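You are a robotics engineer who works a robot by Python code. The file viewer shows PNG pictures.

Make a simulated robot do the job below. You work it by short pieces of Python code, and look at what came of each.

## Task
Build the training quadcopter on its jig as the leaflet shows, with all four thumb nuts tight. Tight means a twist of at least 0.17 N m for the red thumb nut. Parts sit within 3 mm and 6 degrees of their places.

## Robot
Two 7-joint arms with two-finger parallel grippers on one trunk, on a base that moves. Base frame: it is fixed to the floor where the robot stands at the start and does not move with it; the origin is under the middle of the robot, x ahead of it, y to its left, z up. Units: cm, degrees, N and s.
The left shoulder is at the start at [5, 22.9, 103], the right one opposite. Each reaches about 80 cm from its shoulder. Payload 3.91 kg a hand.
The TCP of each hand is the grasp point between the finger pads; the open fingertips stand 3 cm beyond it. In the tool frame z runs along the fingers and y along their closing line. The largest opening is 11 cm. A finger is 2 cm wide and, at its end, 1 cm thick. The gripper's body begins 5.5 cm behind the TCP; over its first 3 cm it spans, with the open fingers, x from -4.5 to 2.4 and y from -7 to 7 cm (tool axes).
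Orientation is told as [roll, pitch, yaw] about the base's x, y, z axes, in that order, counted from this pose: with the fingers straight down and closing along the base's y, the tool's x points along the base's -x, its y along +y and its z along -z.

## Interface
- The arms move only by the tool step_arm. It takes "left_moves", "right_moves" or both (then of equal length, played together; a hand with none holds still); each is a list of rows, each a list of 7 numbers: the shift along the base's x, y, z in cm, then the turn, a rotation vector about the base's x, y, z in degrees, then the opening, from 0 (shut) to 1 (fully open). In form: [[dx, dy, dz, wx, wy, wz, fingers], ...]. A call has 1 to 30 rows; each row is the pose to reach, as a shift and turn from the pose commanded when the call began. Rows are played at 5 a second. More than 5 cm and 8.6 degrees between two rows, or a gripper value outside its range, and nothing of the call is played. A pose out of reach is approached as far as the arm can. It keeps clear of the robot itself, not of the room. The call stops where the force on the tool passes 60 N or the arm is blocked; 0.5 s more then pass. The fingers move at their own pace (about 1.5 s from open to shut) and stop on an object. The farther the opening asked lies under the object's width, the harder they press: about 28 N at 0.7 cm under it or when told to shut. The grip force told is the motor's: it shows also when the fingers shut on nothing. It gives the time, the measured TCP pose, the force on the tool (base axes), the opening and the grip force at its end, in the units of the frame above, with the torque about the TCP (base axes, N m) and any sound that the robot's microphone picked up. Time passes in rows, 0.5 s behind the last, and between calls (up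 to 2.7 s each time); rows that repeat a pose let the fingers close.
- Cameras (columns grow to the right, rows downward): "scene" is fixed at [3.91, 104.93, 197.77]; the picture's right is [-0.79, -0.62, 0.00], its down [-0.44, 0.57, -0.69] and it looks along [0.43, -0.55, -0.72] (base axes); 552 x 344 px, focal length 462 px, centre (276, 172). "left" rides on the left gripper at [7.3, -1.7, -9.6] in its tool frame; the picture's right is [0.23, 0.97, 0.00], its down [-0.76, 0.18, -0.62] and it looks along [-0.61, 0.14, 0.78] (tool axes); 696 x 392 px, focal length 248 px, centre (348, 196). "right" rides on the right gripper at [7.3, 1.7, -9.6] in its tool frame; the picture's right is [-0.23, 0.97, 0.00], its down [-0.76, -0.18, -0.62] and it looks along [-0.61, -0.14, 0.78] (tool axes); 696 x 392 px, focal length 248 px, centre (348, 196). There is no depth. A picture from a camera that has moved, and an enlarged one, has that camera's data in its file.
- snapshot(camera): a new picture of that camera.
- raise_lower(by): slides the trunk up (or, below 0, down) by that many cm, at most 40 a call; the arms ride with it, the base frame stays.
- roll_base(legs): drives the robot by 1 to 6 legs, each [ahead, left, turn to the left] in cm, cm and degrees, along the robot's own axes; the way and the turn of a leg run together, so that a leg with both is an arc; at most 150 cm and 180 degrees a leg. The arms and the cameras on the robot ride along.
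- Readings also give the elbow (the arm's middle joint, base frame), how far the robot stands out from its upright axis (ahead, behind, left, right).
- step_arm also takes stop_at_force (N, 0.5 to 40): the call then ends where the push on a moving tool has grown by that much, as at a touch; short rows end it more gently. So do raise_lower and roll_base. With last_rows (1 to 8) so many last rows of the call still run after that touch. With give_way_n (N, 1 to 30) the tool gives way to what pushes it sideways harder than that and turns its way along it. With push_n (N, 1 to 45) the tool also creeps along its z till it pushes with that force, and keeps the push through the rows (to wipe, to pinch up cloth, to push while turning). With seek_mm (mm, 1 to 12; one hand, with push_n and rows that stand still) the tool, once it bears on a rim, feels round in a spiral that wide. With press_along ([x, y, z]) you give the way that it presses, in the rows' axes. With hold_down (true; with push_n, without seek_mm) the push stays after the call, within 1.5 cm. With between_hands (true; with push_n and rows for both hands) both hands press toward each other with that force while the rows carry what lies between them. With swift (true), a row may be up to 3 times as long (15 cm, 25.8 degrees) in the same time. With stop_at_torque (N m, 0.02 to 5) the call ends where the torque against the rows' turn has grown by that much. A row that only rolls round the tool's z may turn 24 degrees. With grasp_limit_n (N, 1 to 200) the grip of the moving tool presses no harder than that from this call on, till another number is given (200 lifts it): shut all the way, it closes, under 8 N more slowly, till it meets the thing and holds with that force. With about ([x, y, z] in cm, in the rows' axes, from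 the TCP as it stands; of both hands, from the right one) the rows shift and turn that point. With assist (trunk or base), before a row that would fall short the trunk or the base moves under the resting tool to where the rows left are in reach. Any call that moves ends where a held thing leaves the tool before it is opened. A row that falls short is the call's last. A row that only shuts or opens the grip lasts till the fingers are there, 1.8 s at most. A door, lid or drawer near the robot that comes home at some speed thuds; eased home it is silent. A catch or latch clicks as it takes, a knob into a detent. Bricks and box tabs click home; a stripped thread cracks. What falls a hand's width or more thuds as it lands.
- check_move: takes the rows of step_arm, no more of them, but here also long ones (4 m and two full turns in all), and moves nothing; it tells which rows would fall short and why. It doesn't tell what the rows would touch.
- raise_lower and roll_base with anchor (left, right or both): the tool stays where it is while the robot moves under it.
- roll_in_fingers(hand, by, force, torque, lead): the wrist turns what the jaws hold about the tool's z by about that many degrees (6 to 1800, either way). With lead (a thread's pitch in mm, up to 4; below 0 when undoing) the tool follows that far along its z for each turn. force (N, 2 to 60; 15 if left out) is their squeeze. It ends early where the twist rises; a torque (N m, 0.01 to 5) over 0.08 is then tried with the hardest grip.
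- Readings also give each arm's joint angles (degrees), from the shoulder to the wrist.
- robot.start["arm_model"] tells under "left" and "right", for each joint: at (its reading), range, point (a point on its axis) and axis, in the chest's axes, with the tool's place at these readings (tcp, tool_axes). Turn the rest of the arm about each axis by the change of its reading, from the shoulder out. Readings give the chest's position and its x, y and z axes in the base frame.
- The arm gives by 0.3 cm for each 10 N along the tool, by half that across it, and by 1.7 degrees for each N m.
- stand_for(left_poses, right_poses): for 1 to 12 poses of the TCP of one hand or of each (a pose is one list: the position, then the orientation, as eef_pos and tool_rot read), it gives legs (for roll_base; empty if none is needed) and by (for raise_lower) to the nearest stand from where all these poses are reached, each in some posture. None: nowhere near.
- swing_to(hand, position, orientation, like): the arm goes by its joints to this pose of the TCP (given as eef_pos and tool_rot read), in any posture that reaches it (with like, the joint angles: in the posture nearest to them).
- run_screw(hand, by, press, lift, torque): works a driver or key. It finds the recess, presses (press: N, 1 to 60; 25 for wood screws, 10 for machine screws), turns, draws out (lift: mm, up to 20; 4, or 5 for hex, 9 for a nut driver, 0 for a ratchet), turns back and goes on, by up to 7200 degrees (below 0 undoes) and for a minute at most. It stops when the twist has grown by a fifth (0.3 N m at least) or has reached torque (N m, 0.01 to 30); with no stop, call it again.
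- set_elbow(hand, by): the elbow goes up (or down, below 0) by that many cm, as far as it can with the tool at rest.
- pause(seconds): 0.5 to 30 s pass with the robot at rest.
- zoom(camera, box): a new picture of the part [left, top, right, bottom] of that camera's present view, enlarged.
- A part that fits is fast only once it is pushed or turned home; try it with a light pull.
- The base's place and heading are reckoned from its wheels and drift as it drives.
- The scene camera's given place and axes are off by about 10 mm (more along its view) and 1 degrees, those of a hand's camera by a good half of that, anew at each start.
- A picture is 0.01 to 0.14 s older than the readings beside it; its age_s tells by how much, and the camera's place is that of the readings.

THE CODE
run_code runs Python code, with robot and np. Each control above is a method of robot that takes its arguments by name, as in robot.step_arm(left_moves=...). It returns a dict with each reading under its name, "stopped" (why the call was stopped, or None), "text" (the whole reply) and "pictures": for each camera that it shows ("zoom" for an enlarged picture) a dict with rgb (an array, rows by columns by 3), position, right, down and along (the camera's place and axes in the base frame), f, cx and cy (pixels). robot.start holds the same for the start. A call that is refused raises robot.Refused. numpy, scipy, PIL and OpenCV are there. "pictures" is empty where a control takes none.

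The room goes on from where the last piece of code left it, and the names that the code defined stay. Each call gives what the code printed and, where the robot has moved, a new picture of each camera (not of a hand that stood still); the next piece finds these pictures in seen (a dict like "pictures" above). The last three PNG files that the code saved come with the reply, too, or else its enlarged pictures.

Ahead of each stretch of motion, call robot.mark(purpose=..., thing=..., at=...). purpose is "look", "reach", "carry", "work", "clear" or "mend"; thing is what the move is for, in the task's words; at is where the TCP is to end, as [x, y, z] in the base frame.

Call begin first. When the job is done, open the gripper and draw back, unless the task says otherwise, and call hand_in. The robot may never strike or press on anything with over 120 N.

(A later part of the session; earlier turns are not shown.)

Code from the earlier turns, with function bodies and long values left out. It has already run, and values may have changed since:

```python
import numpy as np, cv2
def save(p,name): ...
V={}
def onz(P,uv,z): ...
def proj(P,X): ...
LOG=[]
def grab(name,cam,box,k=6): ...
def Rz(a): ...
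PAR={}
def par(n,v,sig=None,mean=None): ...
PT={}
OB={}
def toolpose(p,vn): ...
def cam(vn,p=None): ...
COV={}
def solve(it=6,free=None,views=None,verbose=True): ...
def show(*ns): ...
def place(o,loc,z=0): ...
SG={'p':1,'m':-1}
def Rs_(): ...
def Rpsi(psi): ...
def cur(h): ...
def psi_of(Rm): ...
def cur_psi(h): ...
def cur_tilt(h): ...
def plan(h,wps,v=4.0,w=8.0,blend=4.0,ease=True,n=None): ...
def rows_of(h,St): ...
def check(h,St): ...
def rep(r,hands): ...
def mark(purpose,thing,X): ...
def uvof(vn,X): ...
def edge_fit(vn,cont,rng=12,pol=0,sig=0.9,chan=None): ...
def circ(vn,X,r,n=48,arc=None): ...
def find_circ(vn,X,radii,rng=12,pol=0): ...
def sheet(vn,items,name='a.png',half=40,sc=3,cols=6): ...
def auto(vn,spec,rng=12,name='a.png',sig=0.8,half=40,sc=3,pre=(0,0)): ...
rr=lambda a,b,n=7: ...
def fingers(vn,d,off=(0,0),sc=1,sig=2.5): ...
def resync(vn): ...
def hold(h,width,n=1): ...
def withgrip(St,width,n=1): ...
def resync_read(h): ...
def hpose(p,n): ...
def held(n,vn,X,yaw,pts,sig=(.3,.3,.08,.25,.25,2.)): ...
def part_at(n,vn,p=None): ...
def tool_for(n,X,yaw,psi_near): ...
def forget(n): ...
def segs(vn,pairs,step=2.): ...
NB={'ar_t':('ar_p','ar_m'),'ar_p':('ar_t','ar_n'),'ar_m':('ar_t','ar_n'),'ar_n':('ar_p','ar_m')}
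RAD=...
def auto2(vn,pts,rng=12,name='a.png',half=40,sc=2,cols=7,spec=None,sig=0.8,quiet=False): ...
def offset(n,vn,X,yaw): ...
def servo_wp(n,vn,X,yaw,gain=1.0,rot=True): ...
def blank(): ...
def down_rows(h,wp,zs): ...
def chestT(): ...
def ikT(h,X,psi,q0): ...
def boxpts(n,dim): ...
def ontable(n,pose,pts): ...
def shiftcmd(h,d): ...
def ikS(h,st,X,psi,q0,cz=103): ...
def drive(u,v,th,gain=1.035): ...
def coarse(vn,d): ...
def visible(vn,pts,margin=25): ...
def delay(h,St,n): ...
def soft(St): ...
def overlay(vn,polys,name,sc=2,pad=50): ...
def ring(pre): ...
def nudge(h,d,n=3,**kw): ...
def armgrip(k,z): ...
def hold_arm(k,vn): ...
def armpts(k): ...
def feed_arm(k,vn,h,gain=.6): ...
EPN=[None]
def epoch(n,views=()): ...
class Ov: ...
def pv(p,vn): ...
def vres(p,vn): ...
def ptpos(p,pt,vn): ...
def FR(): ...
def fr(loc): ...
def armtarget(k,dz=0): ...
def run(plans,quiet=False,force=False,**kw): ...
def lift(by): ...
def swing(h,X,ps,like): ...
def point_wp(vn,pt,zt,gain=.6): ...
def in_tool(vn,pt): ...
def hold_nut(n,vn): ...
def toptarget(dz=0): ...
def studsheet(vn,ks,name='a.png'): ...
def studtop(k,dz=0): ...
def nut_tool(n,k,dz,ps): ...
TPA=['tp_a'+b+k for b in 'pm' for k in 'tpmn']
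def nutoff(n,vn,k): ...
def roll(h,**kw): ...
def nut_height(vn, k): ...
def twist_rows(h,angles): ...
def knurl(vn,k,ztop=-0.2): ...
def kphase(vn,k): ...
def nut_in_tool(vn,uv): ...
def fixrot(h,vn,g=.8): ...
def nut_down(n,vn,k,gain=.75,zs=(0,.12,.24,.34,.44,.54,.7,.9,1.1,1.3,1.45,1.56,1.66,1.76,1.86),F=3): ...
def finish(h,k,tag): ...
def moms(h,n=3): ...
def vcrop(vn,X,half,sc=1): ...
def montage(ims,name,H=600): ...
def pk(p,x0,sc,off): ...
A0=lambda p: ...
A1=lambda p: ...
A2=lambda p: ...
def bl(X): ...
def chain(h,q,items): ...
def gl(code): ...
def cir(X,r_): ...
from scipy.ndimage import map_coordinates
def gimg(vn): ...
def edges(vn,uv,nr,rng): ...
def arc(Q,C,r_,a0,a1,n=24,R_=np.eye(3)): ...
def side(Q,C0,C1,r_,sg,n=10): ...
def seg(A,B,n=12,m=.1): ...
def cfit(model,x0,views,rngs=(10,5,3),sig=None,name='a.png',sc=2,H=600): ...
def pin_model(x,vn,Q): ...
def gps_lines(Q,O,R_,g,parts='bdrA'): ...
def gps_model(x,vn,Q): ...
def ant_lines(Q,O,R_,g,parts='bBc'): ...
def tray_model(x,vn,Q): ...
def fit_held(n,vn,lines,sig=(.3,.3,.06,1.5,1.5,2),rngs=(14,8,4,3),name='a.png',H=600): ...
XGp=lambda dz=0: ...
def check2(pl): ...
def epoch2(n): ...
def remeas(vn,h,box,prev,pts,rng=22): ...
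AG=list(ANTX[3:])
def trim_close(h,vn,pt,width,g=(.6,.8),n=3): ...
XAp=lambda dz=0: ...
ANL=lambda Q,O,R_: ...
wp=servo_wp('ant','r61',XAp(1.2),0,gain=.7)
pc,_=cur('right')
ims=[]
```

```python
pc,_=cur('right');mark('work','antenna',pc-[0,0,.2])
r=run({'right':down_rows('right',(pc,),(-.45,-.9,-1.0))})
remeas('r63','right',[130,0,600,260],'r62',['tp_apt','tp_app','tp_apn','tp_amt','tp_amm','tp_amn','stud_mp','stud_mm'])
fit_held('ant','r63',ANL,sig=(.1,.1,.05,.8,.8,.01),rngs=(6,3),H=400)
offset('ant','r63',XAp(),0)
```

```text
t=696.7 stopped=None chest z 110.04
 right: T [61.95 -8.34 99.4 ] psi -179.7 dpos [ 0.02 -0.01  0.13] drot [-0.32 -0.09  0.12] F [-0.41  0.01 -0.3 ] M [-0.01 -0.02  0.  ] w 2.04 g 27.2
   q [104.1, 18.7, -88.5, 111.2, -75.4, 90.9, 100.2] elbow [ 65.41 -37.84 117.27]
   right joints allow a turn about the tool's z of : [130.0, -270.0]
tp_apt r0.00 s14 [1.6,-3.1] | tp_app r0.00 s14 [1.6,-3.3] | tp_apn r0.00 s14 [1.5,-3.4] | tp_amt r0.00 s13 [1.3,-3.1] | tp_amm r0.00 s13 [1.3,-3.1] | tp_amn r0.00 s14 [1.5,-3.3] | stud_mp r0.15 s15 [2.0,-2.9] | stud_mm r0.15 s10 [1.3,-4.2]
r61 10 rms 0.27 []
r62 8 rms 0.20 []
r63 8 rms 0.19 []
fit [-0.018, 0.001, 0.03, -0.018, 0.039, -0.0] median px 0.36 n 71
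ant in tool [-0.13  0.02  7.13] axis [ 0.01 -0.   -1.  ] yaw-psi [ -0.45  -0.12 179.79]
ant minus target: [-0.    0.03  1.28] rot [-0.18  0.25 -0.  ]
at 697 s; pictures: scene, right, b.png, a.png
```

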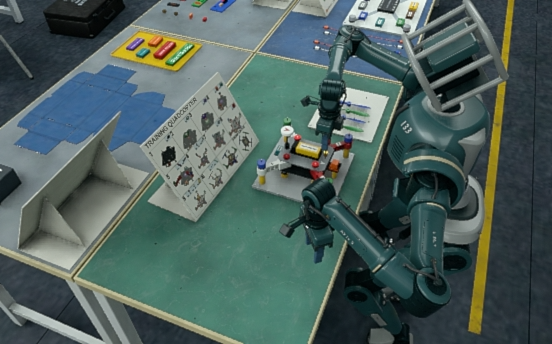

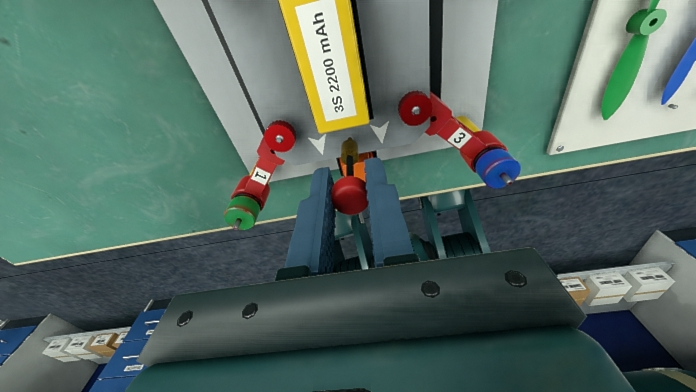

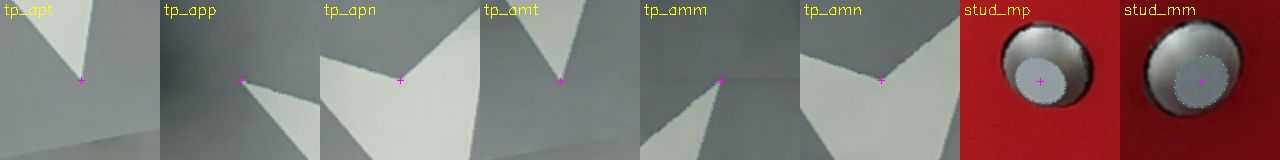

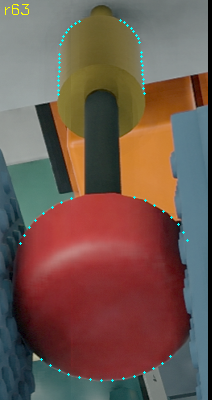

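```python
pc,_=cur('right');print(pc)
zs=pc[2]-np.array([99.1,98.9,98.65,98.4,98.2,98.02,97.87,97.74,97.62,97.62,97.62])
r=run({'right':down_rows('right',(pc,),zs)},stop_at_force=14)
remeas('r64','right',[130,0,600,260],'r63',['tp_apt','tp_app','tp_apn','tp_amt','tp_amm','tp_amn','stud_mp','stud_mm'])
fit_held('ant','r64',ANL,sig=(.1,.1,.05,.8,.8,.01),rngs=(6,3),H=400)
offset('ant','r64',XAp(),0)
```

```text
[61.93 -8.33 99.27]
t=699.1 stopped=None chest z 110.05
 right: T [62.   -8.37 97.97] psi -179.7 dpos [ 0.08 -0.04  0.35] drot [-0.22 -0.19  0.12] F [-0.43 -1.13  7.6 ] M [-0.04  0.02  0.05] w 2.04 g 27.4
   q [102.9, 18.9, -89.6, 111.9, -77.1, 89.7, 100.4] elbow [ 65.55 -38.42 116.85]
   left_mean force : [0.47, 0.46, -0.08]
   right_mean force : [-0.04, -1.03, 7.65]
   right joints allow a turn about the tool's z of : [130.0, -270.0]
   heard : snap
tp_apt r0.00 s14 [2.1,-1.5] | tp_app r0.00 s14 [2.3,-1.3] | tp_apn r0.00 s14 [2.0,-1.5] | tp_amt r0.00 s13 [1.0,-1.8] | tp_amm r0.00 s13 [0.9,-1.5] | tp_amn r0.00 s14 [0.9,-1.6] | stud_mp r0.15 s14 [3.0,-0.7] | stud_mm r0.15 s10 [0.2,-1.8]
r62 8 rms 0.20 []
r63 8 rms 0.17 []
r64 8 rms 0.17 []
fit [0.015, -0.005, -0.03, 0.054, -0.066, 0.0] median px 0.32 n 71
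ant in tool [-0.11  0.01  7.1 ] axis [ 0.01 -0.   -1.  ] yaw-psi [ -0.56  -0.04 179.79]
ant minus target: [ 0.02 -0.01  0.03] rot [-0.03  0.22 -0.01]
at 699 s; pictures: scene, right, b.png, a.png
```

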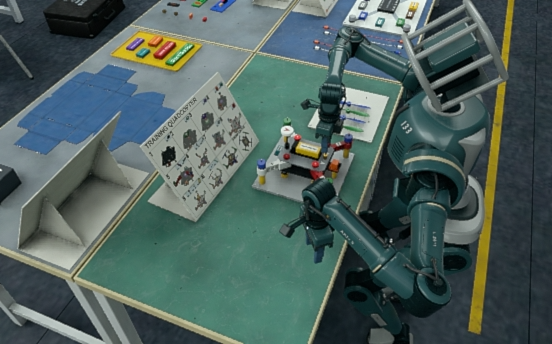

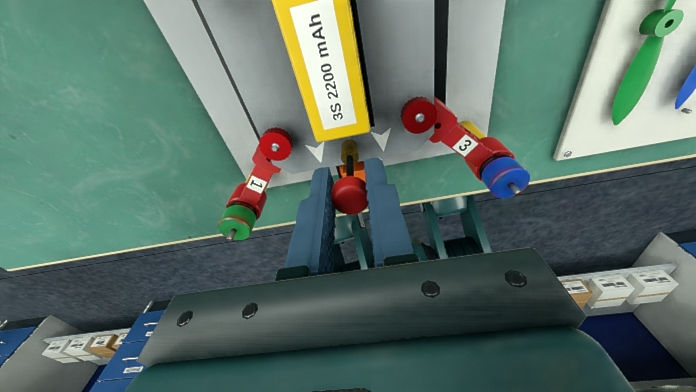

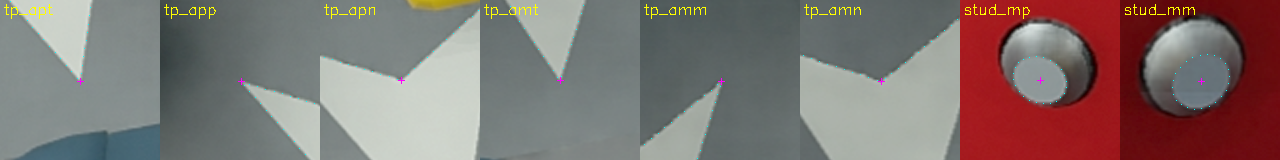

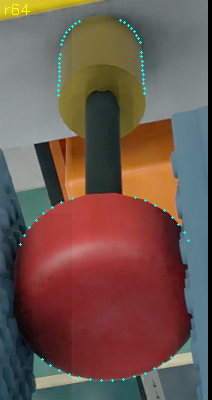

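```python
pc,_=cur('right')
r=run({'right':down_rows('right',(pc,),(-.25,-.42,-.48,-.48,-.48,-.48))},quiet=True)
print(r['right_mean force'],r['right_eef_pos'],r.get('heard'))
f=r['right_mean force'][2]
if f>-.8:
    dz=min(.12,(f+1.2)/22);pc,_=cur('right');print(dz)
    r=run({'right':down_rows('right',(pc,),(-dz,-dz,-dz,-dz))},quiet=True);print(r['right_mean force'],r['right_eef_pos'],r.get('heard'))
```

```text
[-0.25, -0.47, -3.16] [63.36, 9.93, 97.97] None
at 700 s; pictures: scene
```

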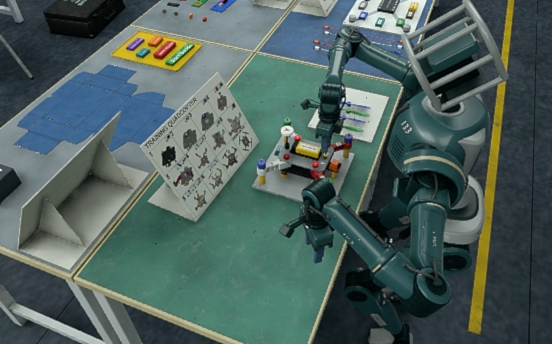

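```python
for vn,ks in(('r54',['pp','pm']),('r55',['pp','pm']),('r56',['pp','pm']),('r45',['pm']),('r61',['mm','mp']),('r63',['mm','mp']),('r64',['mm','mp']),('l42',['mp'])):
    auto2(vn,['sh_'+k for k in ks],rng=14,name='b.png' if vn=='r61' else None,half=40,sc=3)
solve(4,verbose=0)
for vn in('r54','r55','r45','r61','r64','l42'):
    r_=vres(PAR,vn).reshape(-1,2);print(vn,[(k,np.round(x,1).tolist()) for k,x in zip(OB[vn],r_) if k.startswith('sh_')])
print([(k,PAR['S_'+k],COV['S_'+k]) for k in('mp','mm','pp','pm')],PAR['z_sh']+PAR['fz'])
def shaft_model(k):
    def m(x,vn,Q):
        T_=ptpos(PAR,'sh_'+k,vn);return [side(Q,T_-[0,0,x[0]-.05],T_-[0,0,.25],x[1],1),side(Q,T_-[0,0,x[0]-.05],T_-[0,0,.25],x[1],-1),arc(Q,T_-[0,0,x[0]],x[1],-70,70,12)]
    return m
cfit(shaft_model('pm'),[1.0,.25],['r54','r45'],rngs=(10,5,3),name='c.png',H=250)
save(np.asarray(V['r53']['rgb'])[0:1150,600:2200],'a.png')
```

```text
sh_pp r0.15 s15 [0.7,10.0] | sh_pm r0.15 s12 [7.7,6.3]
sh_pp r0.15 s14 [0.3,10.4] | sh_pm r0.15 s12 [10.2,6.4]
sh_pp r0.15 s15 [-0.9,10.2] | sh_pm r0.15 s13 [9.9,5.9]
sh_pm r0.15 s16 [-2.1,9.4]
sh_mm r0.15 s14 [4.8,0.4] | sh_mp r0.15 s10 [6.0,3.3]
sh_mm r0.15 s14 [5.8,0.3] | sh_mp r0.15 s10 [6.0,3.8]
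sh_mm r0.15 s14 [6.1,0.2] | sh_mp r0.15 s10 [7.4,3.8]
sh_mp r0.15 s10 [6.2,-3.2]
r54 [('sh_pp', [-0.0, 0.1]), ('sh_pm', [0.2, -0.1])]
r55 [('sh_pp', [-0.2, -0.1]), ('sh_pm', [-0.2, 0.1])]
r45 [('sh_pm', [0.0, -0.1])]
r61 [('sh_mm', [0.2, -0.0]), ('sh_mp', [0.1, 0.2])]
r64 [('sh_mm', [-0.1, -0.0]), ('sh_mp', [-0.5, 0.0])]
l42 [('sh_mp', [-0.1, -0.3])]
[('mp', array([-11.39,  11.25]), array([0.02, 0.03])), ('mm', array([-11.32, -11.37]), array([0.03, 0.02])), ('pp', array([11.22, 11.37]), array([0.01, 0.03])), ('pm', array([ 11.26, -11.4 ]), array([0.01, 0.02]))] [94.1]
fit [1.099, 0.248] median px 0.12 n 64
at 700 s; pictures: b.png, c.png, a.png
```

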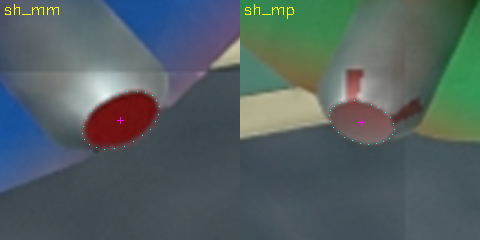

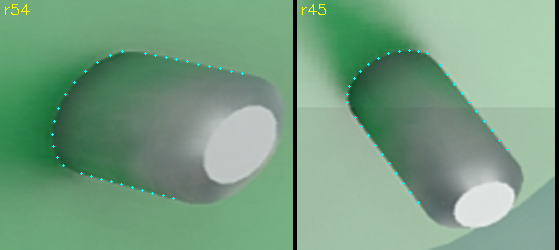

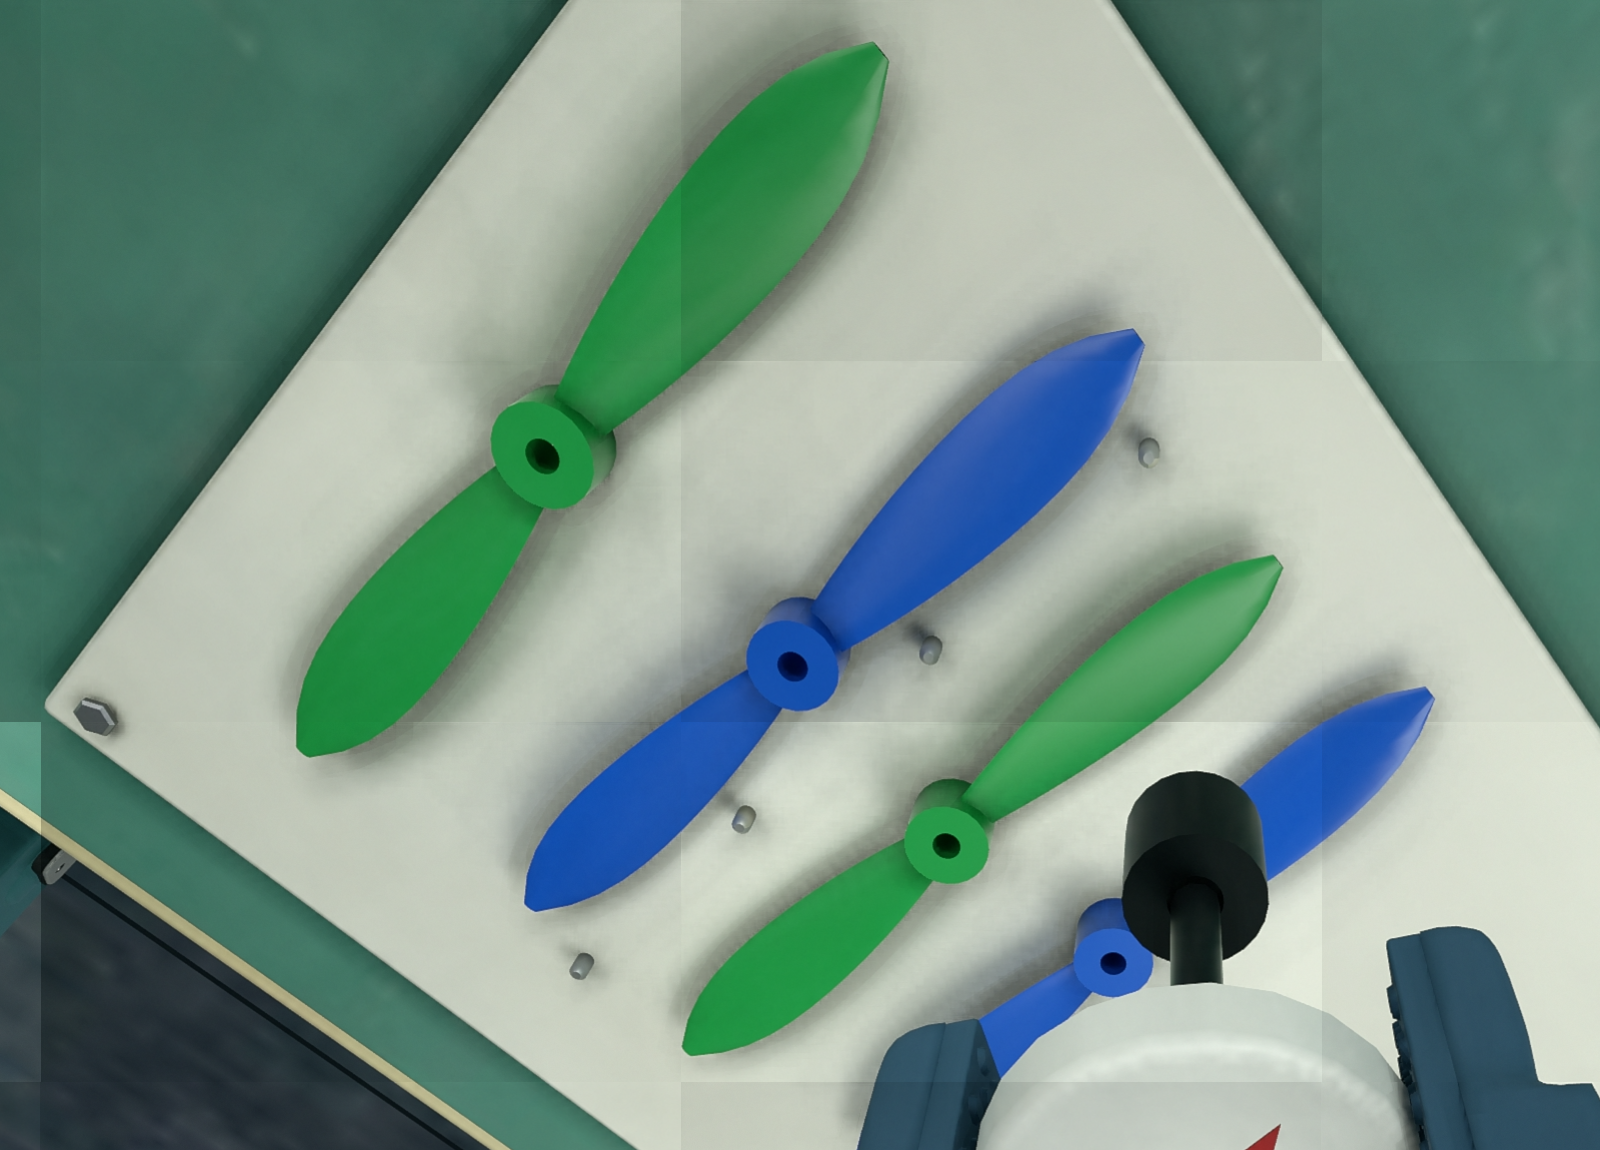

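```python
Q=cam('r53');o=np.array([600,0])
tips={1:[(881,51),(302,752)],2:[(1138,336),(530,907)],3:[(1278,561),(687,1051)],4:[(1430,693)]}
for i,ts in tips.items():
    c=PT[f'prop{i}'](PAR);print(i,c)
    for z in(83.5,83.8,84.1):
        P_=[onz(Q,o+t,z) for t in ts];print('   z',z,[(round(float(np.linalg.norm((p_-c)[:2])),2),round(float(np.degrees(np.arctan2(*(p_-c)[1::-1]))),1)) for p_ in P_])
print([onz(Q,o+t,83.6) for t in [(1149,456),(930,654),(741,824),(578,971)]])
print([onz(Q,o+t,82.8) for t in [(1148,447),(932,645),(746,815),(585,962)]])
def hub_lines(Q,O,R_,g):
    z=R_[:,2];return [arc(Q,O+z*g[1],g[0],-180,170,36,R_),arc(Q,O+z*g[1],g[2],-180,160,18,R_)]
c=PT['prop4'](PAR)
x=cfit(lambda x,vn,Q:hub_lines(Q,np.r_[x[:2],82.8],np.eye(3),x[2:]),[c[0],c[1],1.0,1.4,.29],['r50','r58','r59'],rngs=(14,8,4,3),H=350)
```

```text
1 [ 63.64 -34.85  84.21]
   z 83.5 [(8.91, 1.6), (9.03, -178.7)]
   z 83.8 [(8.95, 1.5), (8.81, -178.5)]
   z 84.1 [(9.0, 1.3), (8.58, -178.4)]
2 [ 64.21 -40.26  84.21]
   z 83.5 [(8.91, 0.1), (9.01, 179.9)]
   z 83.8 [(8.95, 0.3), (8.79, 179.7)]
   z 84.1 [(8.99, 0.5), (8.57, 179.5)]
3 [ 63.82 -44.91  84.21]
   z 83.5 [(8.92, 0.2), (8.99, -179.5)]
   z 83.8 [(8.96, 0.7), (8.77, 179.9)]
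   z 84.1 [(9.0, 1.2), (8.55, 179.4)]
4 [ 64.67 -49.33  84.21]
   z 83.5 [(8.91, 2.6)]
   z 83.8 [(8.95, 3.4)]
   z 84.1 [(8.99, 4.1)]
[array([ 72.02, -41.86,  83.6 ]), array([ 66.27, -41.89,  83.6 ]), array([ 60.49, -41.91,  83.6 ]), array([ 54.73, -41.93,  83.6 ])]
[array([ 71.98, -41.86,  82.8 ]), array([ 66.15, -41.92,  82.8 ]), array([ 60.3 , -41.97,  82.8 ]), array([ 54.46, -42.02,  82.8 ])]
fit [64.664, -49.335, 0.894, 1.404, 0.294] median px 0.26 n 162
at 700 s; pictures: a.png
```

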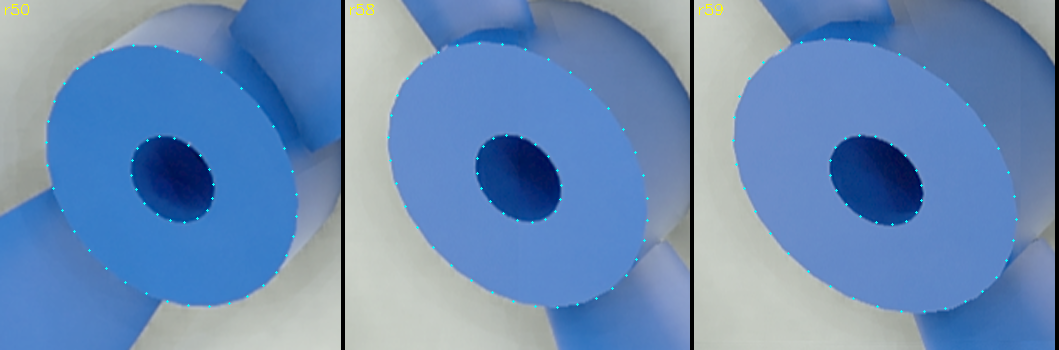

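```python
PY={1:1.5,2:0.,3:.3,4:2.8};HG=[.895,1.404,.293]
p,_=cur('right');mark('clear','antenna',p+[0,0,4])
run({'right':plan('right',[(p-[0,0,.13],None,3.3)],n=1)})
def go_prop(i,wps):
    c=PT[f'prop{i}'](PAR);X=np.r_[c[:2],88.4];ps=-180+PY[i]
    St=plan('right',wps+[(X+[0,0,4],ps,3.0,(0,0)),(X,ps,3.0,(0,0))],v=4.2,blend=2.2)
    print(St[:,:4].round(1));mark('reach','propeller',np.r_[c[:2],86.05])
    return run({'right':soft(St)})
p,_=cur('right')
go_prop(1,[(p+[0,0,5],None,3.3,(0,0)),([63.5,-28,101],None,3.0)])
grab('r65','right',[130,0,600,260]);cam('r65')
auto2('r65',['prop1','prop2','prop3'],rng=20,name='b.png');solve(3);print(in_tool('r65','prop1'),toolpose(PAR,'r65')[0]-cur('right')[0])
```

```text
t=701.1 stopped=None chest z 110.05
 right: T [62.02 -8.36 97.99] psi -179.7 dpos [ 0.1  -0.03  0.02] drot [-0.22 -0.09  0.12] F [ 0.19 -0.06  0.3 ] M [-0.01  0.01 -0.01] w 3.32 g 0.0
   q [102.9, 18.9, -89.6, 111.9, -77.0, 89.7, 100.4] elbow [ 65.55 -38.42 116.85]
   right joints allow a turn about the tool's z of : [130.0, -270.0]
[[  61.9   -8.3   99.3 -179.8]
 [  61.9   -8.6  102.  -179.8]
 [  62.2  -12.1  102.6 -179.8]
 [  62.5  -15.9  102.2 -179.8]
 [  62.8  -19.8  101.8 -179.8]
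 [  63.1  -23.6  101.4 -179.8]
 [  63.4  -27.4  100.8 -179.8]
 [  63.5  -30.2   98.3 -179.4]
 [  63.6  -32.6   95.3 -178.9]
 [  63.6  -34.6   92.  -178.5]
 [  63.6  -34.8   89.6 -178.5]
 [  63.6  -34.8   88.4 -178.5]]
t=704.2 stopped=None chest z 110.15
 right: T [ 63.63 -34.84  88.43] psi -178.4 dpos [-0.01  0.    0.03] drot [-0.4  -0.01  0.09] F [-0.6   0.07 -0.6 ] M [ 0.01  0.01 -0.01] w 2.98 g 0.1
   q [88.7, 73.4, -94.7, 132.4, -94.5, 86.2, 65.1] elbow [ 50.06 -61.13 109.97]
   right joints allow a turn about the tool's z of : [100.0, -230.0]
prop1 r0.28 s7 [3.7,5.7] | prop2 r0.28 s10 [1.8,7.0] | prop3 r0.28 s11 [-1.2,7.5]
r63 10 rms 0.15 []
r64 10 rms 0.16 []
r65 3 rms 0.22 []
[-0.01 -0.07  4.23] [-0.   -0.04  0.04]
at 704 s; pictures: scene, right, b.png
```

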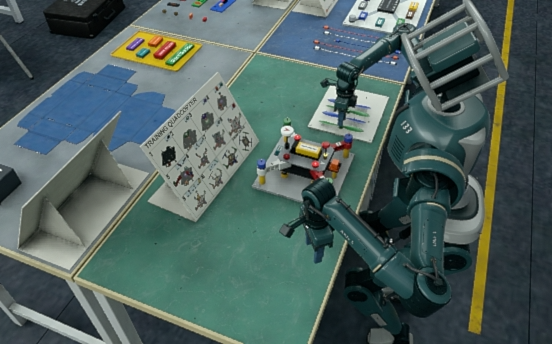

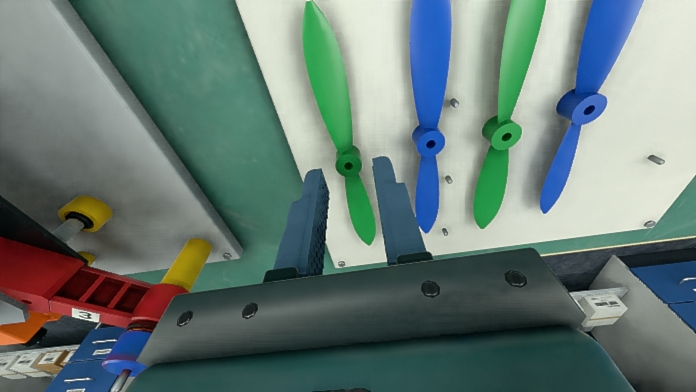

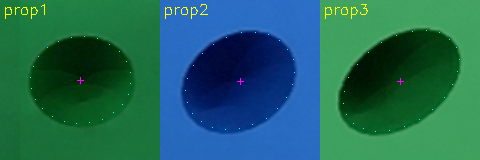

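```python
RAD['prop']=([.293],1)
BL={}
def blade_template(i,vn):
    Q=cam(vn);c=PT[f'prop{i}'](PAR);O=np.r_[c[:2],82.8];R_=Rz(PY[i]);im=np.asarray(V[vn]['rgb']).astype(np.float32)
    sat=(im.max(2)-im.min(2))/(im.max(2)+1);out={}
    for nm,xs in(('n',np.linspace(1.8,6.2,14)),('f',np.linspace(-3,-8,12))):
        ys=np.linspace(-1.8,1.8,361);E=[[],[]]
        for x_ in xs:
            uv=proj(Q,O+np.stack([x_+0*ys,ys,.8+0*ys],1)@R_.T);s=map_coordinates(sat,[uv[:,1]-.5,uv[:,0]-.5],order=1)>.4
            if not s[180]: continue
            a=180;b=180
            while a>0 and s[a]: a-=1
            while b<360 and s[b]: b+=1
            if a==0 or b==360 or uv[[a,b],1].min()<12: continue
            E[0].append((x_,ys[a]+.005,.8));E[1].append((x_,ys[b]-.005,.8))
        out[nm]=[np.array(e) for e in E]
        print(nm,len(E[0]),'mid',np.round((out[nm][0][:,1]+out[nm][1][:,1])/2,2)[::3])
    BL[i]=out
def prop_lines(i,parts='nf'):
    def f(Q,O,R_):
        z=R_[:,2];L=[arc(Q,O+z*HG[1],HG[2],-180,160,18,R_),arc(Q,O+z*HG[1],HG[0],130,230,10,R_),arc(Q,O+z*HG[1],HG[0],-50,50,10,R_)]
        for k in parts: L+=[O+e@R_.T for e in BL[i][k] if len(e)>2]
        return L
    return f
def sink_prop(i,v0,v1):
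    fixrot('right',v0);t,Rt=toolpose(PAR,v0);pc,_=cur('right');c=PT[f'prop{i}'](PAR)
    wr=pc+(np.r_[c[:2],86.08]-t)*[.7,.7,1]
    run({'right':plan('right',[(wr,-180+PY[i],None,(0,0))],v=.8)})
    grab(v1,'right',[270,0,520,280]);cam(v1);PAR['v_'+v1][:]=PAR['v_'+v0]
    auto2(v1,[f'prop{i}'],rng=22,name='b.png');solve(3,verbose=0);print(in_tool(v1,f'prop{i}'))
    blade_template(i,v1)
    held(f'p{i}',v1,np.r_[PT[f'prop{i}'](PAR)[:2],82.8],PY[i],{},(.3,.3,.08,.25,.25,2.))
sink_prop(1,'r65','r66')
```

```text
t=705.5 stopped=None chest z 110.15
 right: T [ 63.77 -34.67  86.27] psi -178.2 dpos [0.13 0.15 0.23] drot [-0.   0.1  0.3] F [-0.21  0.37  0.4 ] M [ 0.01 -0.    0.  ] w 2.98 g 0.1
   q [85.5, 73.1, -96.3, 131.5, -97.9, 83.0, 64.9] elbow [ 50.29 -61.5  108.84]
   right joints allow a turn about the tool's z of : [100.0, -230.0]
prop1 r0.29 s8 [-9.0,1.4]
[-0.05 -0.01  1.92]
n 14 mid [0.04 0.04 0.03 0.03 0.03]
f 12 mid [ 0.01 -0.01 -0.03 -0.06]
at 706 s; pictures: scene, right, b.png
```

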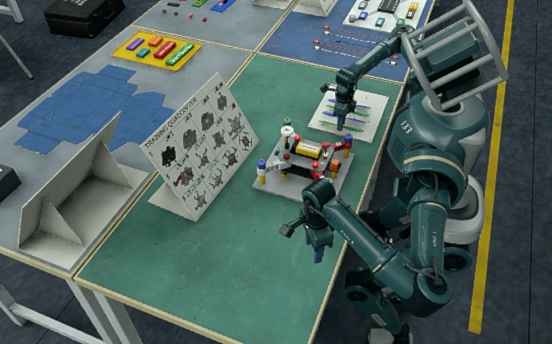

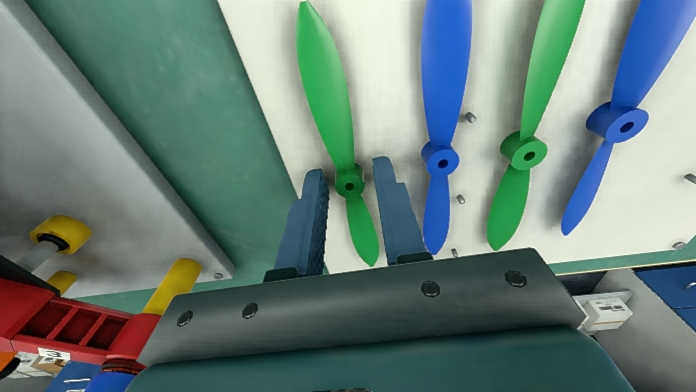

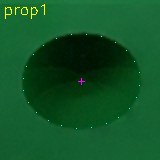

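```python
def reg_prop(i,v1):
    blade_template(i,v1);held(f'p{i}',v1,np.r_[PT[f'prop{i}'](PAR)[:2],82.8],PY[i],{},(.3,.3,.08,.25,.25,2.));print(hpose(PAR,f'p{i}')[0])
OB.pop('r66');grab('r66','right',[270,0,660,280]);auto2('r66',['prop1','prop2','prop3','prop4'],rng=25,name='b.png');solve(3);print(in_tool('r66','prop1'));reg_prop(1,'r66')
def take_prop(i,v1,v2,Xend):
    trim_close('right',v1,f'prop{i}',1.1,g=(.4,.6))
    p,_=cur('right');mark('carry','propeller',Xend)
    run({'right':down_rows('right',(p,),(-.2,-.55,-1.1,-1.8))},stop_at_force=12)
    grab(v2,'right',[270,0,430,280]);cam(v2)
    fit_held(f'p{i}',v2,prop_lines(i),sig=(.3,.3,.08,1,3,4),rngs=(20,10,5,3),H=800)
def SHp(k,dz=0): return ptpos(PAR,'sh_'+k,list(V)[-1])+[0,0,-1.1+dz]
take_prop(1,'r66','r67',SHp('mp',3.3))
```

```text
prop1 r0.29 s9 [-0.1,0.2] | prop2 r0.29 s13 [-1.5,-0.8] | prop3 r0.29 s15 [-1.4,-1.9] | prop4 r0.29 s16 [-1.2,-2.1]
r64 10 rms 0.16 []
r65 3 rms 0.27 []
r66 4 rms 0.31 []
[-0.05 -0.02  1.93]
n 14 mid [0.04 0.03 0.03 0.02 0.02]
f 12 mid [ 0.01 -0.   -0.02 -0.05]
[-0.05 -0.02  3.34]
t=706.5 stopped=None chest z 110.15
 right: T [ 63.76 -34.68  86.25] psi -178.2 dpos [0.14 0.13 0.21] drot [-0.   0.1  0.3] F [-0.42  0.33 -0.2 ] M [ 0.01 -0.   -0.04] w 1.65 g 19.9
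   q [85.5, 73.1, -96.3, 131.6, -97.9, 83.0, 64.9] elbow [ 50.28 -61.5  108.84]
   left_mean force : [0.09, -0.24, -0.36]
   right_mean force : [-0.16, -0.01, 0.15]
   right joints allow a turn about the tool's z of : [100.0, -230.0]
t=707.8 stopped=None chest z 110.15
 right: T [ 63.59 -34.88  87.83] psi -178.2 dpos [-0.03 -0.07 -0.01] drot [-0.   0.1  0.3] F [-0.04  0.22  0.1 ] M [-0.03  0.02  0.02] w 1.65 g 20.1
   q [87.2, 73.7, -94.5, 132.3, -95.3, 85.3, 64.7] elbow [ 50.06 -61.65 109.68]
   right joints allow a turn about the tool's z of : [100.0, -230.0]
fit [-0.009, 0.022, -0.007, 0.11, -0.072, -0.003] median px 0.27 n 87
p1 in tool [-0.06  0.    3.33] axis [-0.  0. -1.] yaw-psi [  0.02   0.16 179.8 ]
at 708 s; pictures: scene, right, b.png, a.png
```

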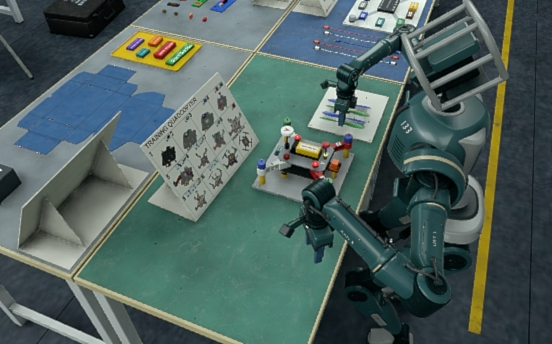

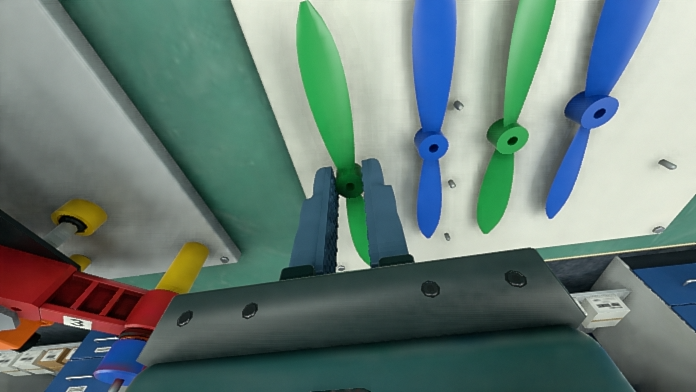

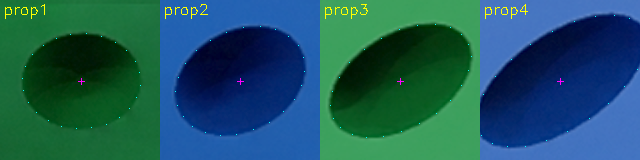

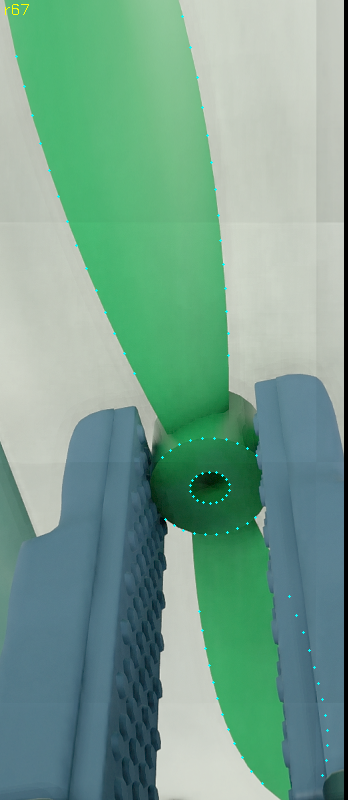

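```python
def Sh(k,dz=0): return fr((PAR['S_'+k][0],PAR['S_'+k][1],PAR['z_sh'][0]-1.1+dz))
def yawk(i,k,psn):
    y=FR()[2]+{'mp':45,'pm':45,'mm':135,'pp':135}[k];return y+180*np.round((psn+180-y)/180)
def carry_prop(i,k,psn,wps,vn,ep):
    y=yawk(i,k,psn);X,ps,tl=tool_for(f'p{i}',Sh(k,1.6),y,psn);print(X,ps,tl,y)
    St=plan('right',wps(X,ps)+[(X,ps,None,tl)],v=4,blend=3)
    print(St[:,:4].round(1));mark('carry','propeller',X-[0,0,1.6])
    run({'right':soft(St)});epoch2(ep)
    grab(vn,'right',[0,0,696,280]);cam(vn);save(V[vn]['rgb'][::3,::3],'a.png')
p,_=cur('right')
carry_prop(1,'mp',-135,lambda X,ps:[([p[0]-.5,p[1]+2.5,101.5],-176),([X[0]+1,X[1]-6,102.8],-141),([X[0],X[1],101.5],ps)],'r68','k')
```

```text
[57.23  2.91 97.94] -134.9173499602686 [-0.08 -0.06] 44.883911112966146
[[  63.6  -34.6   89.2 -178.3]
 [  63.5  -34.1   92.  -177.8]
 [  63.3  -33.3   95.9 -177. ]
 [  63.2  -32.5   99.7 -176.1]
 [  62.6  -29.3  101.6 -172.4]
 [  62.   -25.3  101.8 -167.7]
 [  61.3  -21.4  102.  -162.9]
 [  60.6  -17.5  102.2 -158.2]
 [  60.   -13.6  102.3 -153.5]
 [  59.3   -9.6  102.5 -148.8]
 [  58.7   -5.7  102.7 -144.1]
 [  58.    -1.8  102.5 -139.7]
 [  57.4    2.   101.4 -135.9]
 [  57.2    2.9   99.1 -134.9]
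 [  57.2    2.9   97.9 -134.9]]
t=711.3 stopped=None chest z 110.12
 right: T [57.37  2.94 98.03] psi -135.0 dpos [0.14 0.03 0.09] drot [ 0.43  0.27 -0.09] F [-0.14  0.25  0.1 ] M [0.   0.   0.01] w 1.65 g 20.4
   q [102.1, -3.2, -87.9, 97.2, -77.7, 89.6, 63.4] elbow [ 65.1  -26.05 116.5 ]
   right joints allow a turn about the tool's z of : [140.0, -230.0]
at 711 s; pictures: scene, right, a.png
```

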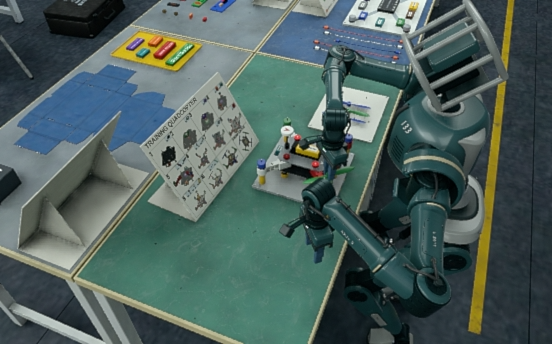

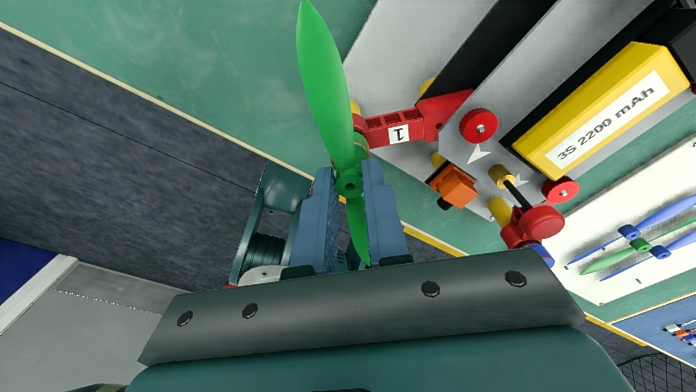

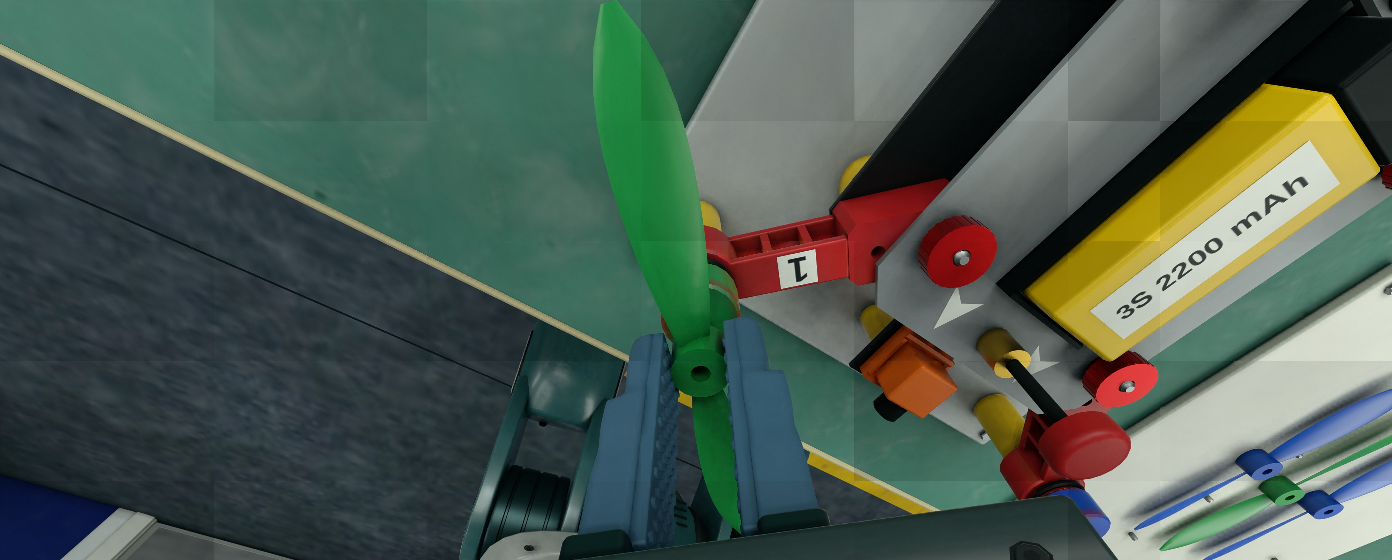

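```python
def framept(n,X,vn,zpar):
    F=pv(PAR,vn)['frame'];loc=Rz(-F[2])@(np.asarray(X)-np.r_[F[:2],PAR['fz'][0]])
    par(zpar,[loc[2]],[.5]);par('F_'+n,loc[:2],[1,1]);PT[n]=lambda p:place(p['frame'],(p['F_'+n][0],p['F_'+n][1],p[zpar][0]),p['fz'][0])
def quad(pre,vn,uvs,z,zpar):
    ns=[f'{pre}{j}' for j in range(4)]
    for j,n in enumerate(ns): framept(n,onz(cam(vn),np.array(uvs[j],float),z),vn,zpar);NB[n]=[ns[j-1],ns[(j+1)%4]]
    return ns
LB1=quad('lb1_','r61',np.array([(378,501),(421,514),(404,553),(361,538)])*2,90.55,'z_lb')
LB3=quad('lb3_','r61',np.array([(988,382),(1024,410),(988,446),(951,418)])*2,90.55,'z_lb')
LBB=quad('lbb_','r61',np.array([(586,362),(678,343),(613,-5),(494,19)])*2,93.74,'z_lbb')
for j,(a,b) in enumerate((('m','p'),('m','m'),('p','m'),('p','p'))): PAR[f'F_lbb_{j}'][:]=[.07+(PAR['batl'][1] if a=='p' else PAR['batl'][0]),.025+SG[b]*PAR['batl'][2]]
auto2('r61',LB1+LB3+LBB,rng=8,name=None);solve(2,verbose=0)
auto2('l42',LB1,rng=25,name='c.png');auto2('r64',LB1+LB3+LBB,rng=10,name=None);auto2('r45',LB1,rng=20,name=None) if 0 else None
solve(3,verbose=0);print(PAR['z_lb']+PAR['fz'],PAR['z_lbb']+PAR['fz'],[PAR['F_'+n] for n in LB1])
auto2('r68',LB1+LBB+['stud_mp','stud_mm','tp_apt','tp_apm','tp_apn'],rng=22,name='b.png',cols=7);solve(3)
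```

```text
lb1_0 r0.00 s13 [-3.0,3.0] | lb1_1 r0.00 s11 [-0.6,7.2] | lb1_2 r0.00 s14 [1.2,-1.6] | lb1_3 r0.00 s14 [0.1,-4.5] | lb3_0 r0.00 s19 [2.7,-0.7] | lb3_1 r0.00 s20 [0.5,-2.9] | lb3_2 r0.00 s20 [-2.5,-0.5] | lb3_3 r0.00 s19 [0.4,2.8] | lbb_0 r0.00 s15 [-0.5,0.7] | lbb_1 r0.00 s15 [-0.7,0.9] | lbb_2 outside | lbb_3 r0.00 s16 [0.8,0.8]
lb1_0 r0.00 s11 [-4.2,2.1] | lb1_1 r0.00 s11 [2.2,2.8] | lb1_2 r0.00 s13 [-2.0,3.6] | lb1_3 r0.00 s13 [-4.6,2.3]
lb1_0 r0.00 s15 [1.0,-1.4] | lb1_1 r0.00 s13 [0.4,1.3] | lb1_2 r0.00 s16 [-1.0,1.1] | lb1_3 r0.00 s16 [0.3,-0.5] | lb3_0 r0.00 s20 [-0.0,-0.4] | lb3_1 r0.00 s20 [0.5,-0.2] | lb3_2 r0.00 s20 [0.3,-0.4] | lb3_3 r0.00 s20 [0.4,0.2] | lbb_0 r0.00 s15 [-0.3,0.1] | lbb_1 r0.00 s15 [-0.1,0.2] | lbb_2 outside | lbb_3 r0.00 s16 [-0.3,0.4]
[90.6] [93.78] [array([-7.81,  8.67]), array([-8.62,  7.65]), array([-9.68,  8.63]), array([-8.81,  9.64])]
lb1_0 r0.00 s16 [8.3,1.8] | lb1_1 r0.00 s14 [3.8,2.9] | lb1_2 r0.00 s16 [5.4,1.6] | lb1_3 r0.00 s17 [7.9,1.7] | lbb_0 r0.00 s14 [1.6,-0.9] | lbb_1 r0.00 s11 [1.4,-1.1] | lbb_2 r0.00 s11 [1.8,-1.4] | lbb_3 r0.00 s15 [2.6,-1.9] | stud_mp r0.15 s13 [4.0,0.7] | stud_mm r0.15 s16 [3.7,-0.4] | tp_apt r0.00 s14 [4.1,0.1] | tp_apm r0.00 s14 [4.4,0.1] | tp_apn r0.00 s13 [3.8,-0.0]
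r61 23 rms 0.66 [('lb1_1', [-0.4, 3.5])]
r65 3 rms 0.26 []
r66 4 rms 0.32 []
r68 13 rms 0.58 []
at 711 s; pictures: c.png, b.png
```

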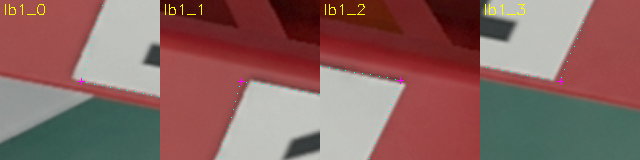

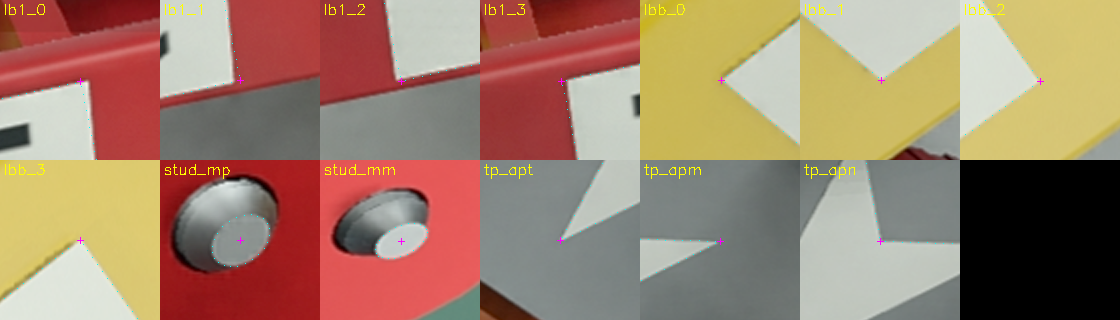

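```python
def refit(vns,pts,n=3,rng=6):
    for it in range(n):
        for vn in vns: auto2(vn,pts,rng=rng,name=None,quiet=True)
        solve(2,verbose=0,free=['F_'+k for k in pts]+['z_lb'],views=vns)
# start from the true shape: a 1.4 cm square along the arm
def square(ns,k):
    c=np.mean([PAR['F_'+n] for n in ns],0);d=PAR['S_'+k]-np.array([SG[k[0]],SG[k[1]]])*5;d/=np.linalg.norm(d);e=np.array([-d[1],d[0]])
    for n in ns: w=PAR['F_'+n]-c;PAR['F_'+n][:]=c+.7*(np.sign(w@d)*d+np.sign(w@e)*e)
square(LB1,'mp');square(LB3,'mm')
refit(['r61','r64','l42','r68'],LB1);refit(['r61','r64'],LB3,2)
auto2('r68',LB1,rng=5,name='b.png');solve(3);print([PAR['F_'+n] for n in LB1],PAR['z_lb']+PAR['fz'])
def hub_only(Q,O,R_): return [arc(Q,O+R_[:,2]*HG[1],HG[2],-180,160,18,R_)]
def prop_off(i,k,vn,psn):
    fit_held(f'p{i}',vn,lambda Q,O,R_:prop_lines(i,'n')(Q,O,R_)+[O+BL[i]['f'][j]@R_.T for j in [FSIDE[i]]],sig=(.05,.05,.03,.3,.5,1),rngs=(5,3),H=600)
    d=offset(f'p{i}',vn,Sh(k),yawk(i,k,psn));print('df',PAR[EPN[0]],'tool-cmd',toolpose(PAR,vn)[0]-cur('right')[0]);return d
FSIDE={i:1 for i in range(1,5)}
t,Rt=toolpose(PAR,'r68');p,B=part_at('p1','r68');print([(Rt.T@(p+B@BL[1]['f'][j][5]-t)) for j in(0,1)])
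prop_off(1,'mp','r68',-135)
```

```text
lb1_0 r0.00 s21 [-0.1,-0.1] | lb1_1 r0.00 s21 [-0.1,-0.0] | lb1_2 r0.00 s21 [0.1,-0.0] | lb1_3 r0.00 s21 [-0.0,-0.1]
r65 3 rms 0.26 []
r66 4 rms 0.32 []
r68 13 rms 0.19 []
[array([-7.75,  8.6 ]), array([-8.67,  7.66]), array([-9.68,  8.66]), array([-8.76,  9.59])] [90.65]
[array([-5.33,  0.96,  2.54]), array([-5.33, -0.95,  2.53])]
fit [0.007, -0.002, -0.012, 0.038, 0.007, 0.024] median px 0.27 n 84
p1 in tool [-0.05  0.    3.32] axis [-0.  0. -1.] yaw-psi [  0.03   0.22 179.78]
p1 minus target: [-0.02  0.03  1.68] rot [ 0.41  0.28 -0.24]
df [-0.01 -0.   -0.42] tool-cmd [-0.01 -0.02  0.08]
at 711 s; pictures: b.png, a.png
```

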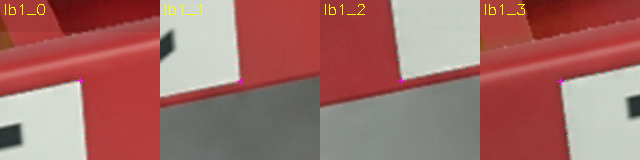

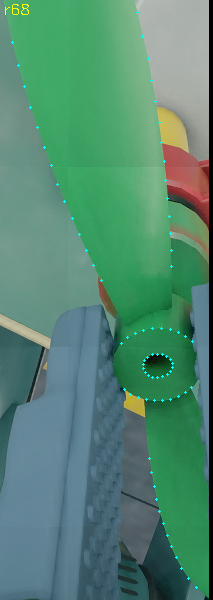

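```python
def press_prop(i,k,vn,psn,gain=.75,over=.34):
    wp=servo_wp(f'p{i}',vn,Sh(k,1.35),yawk(i,k,psn),gain=gain);mark('work','propeller',wp[0]-[0,0,1.35])
    zs=[0,.12,.26,.44,.66,.88,1.08,1.24,1.38,1.5,1.35+over-.08]+[1.35+over]*3
    return run({'right':down_rows('right',wp,zs)},stop_at_force=13)
press_prop(1,'mp','r68',-135)
remeas('r69','right',[270,0,696,280],'r68',LB1+['lbb_0','lbb_1','stud_mp','stud_mm','tp_apt','tp_apn'])
prop_off(1,'mp','r69',-135)
```

```text
t=714.3 stopped=None chest z 110.13
 right: T [57.19  2.87 96.36] psi -134.7 dpos [-0.04 -0.04  0.44] drot [0.39 0.27 0.03] F [0.46 1.22 9.2 ] M [-0.04  0.07 -0.01] w 1.65 g 20.3
   q [100.8, -3.4, -89.6, 97.7, -79.4, 88.3, 63.3] elbow [ 65.26 -26.01 116.18]
   left_mean force : [0.09, 0.09, -0.11]
   right_mean force : [-0.57, 0.78, 9.44]
   right joints allow a turn about the tool's z of : [110.0, -230.0]
   heard : snap
lb1_0 r0.00 s21 [-5.1,8.5] | lb1_1 r0.00 s21 [-5.1,7.9] | lb1_2 r0.00 s21 [-4.3,7.6] | lb1_3 r0.00 s21 [-4.2,8.2] | lbb_0 r0.00 s15 [-11.6,9.9] | lbb_1 r0.00 s11 [-12.3,9.3] | stud_mp r0.15 s13 [-8.8,10.1] | stud_mm r0.15 s16 [-11.1,7.9] | tp_apt r0.00 s14 [-7.3,8.2] | tp_apn r0.00 s13 [-7.9,8.6]
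r66 4 rms 0.32 []
r68 13 rms 0.19 []
r69 10 rms 0.18 []
fit [0.006, 0.001, -0.008, 0.016, 0.005, 0.005] median px 0.20 n 84
p1 in tool [-0.04  0.    3.31] axis [-0.  0. -1.] yaw-psi [  0.04   0.24 179.77]
p1 minus target: [0.01 0.   0.03] rot [0.12 0.06 0.23]
df [-0.01 -0.01 -0.46] tool-cmd [-0.   -0.03  0.44]
at 714 s; pictures: scene, right, b.png, a.png
```

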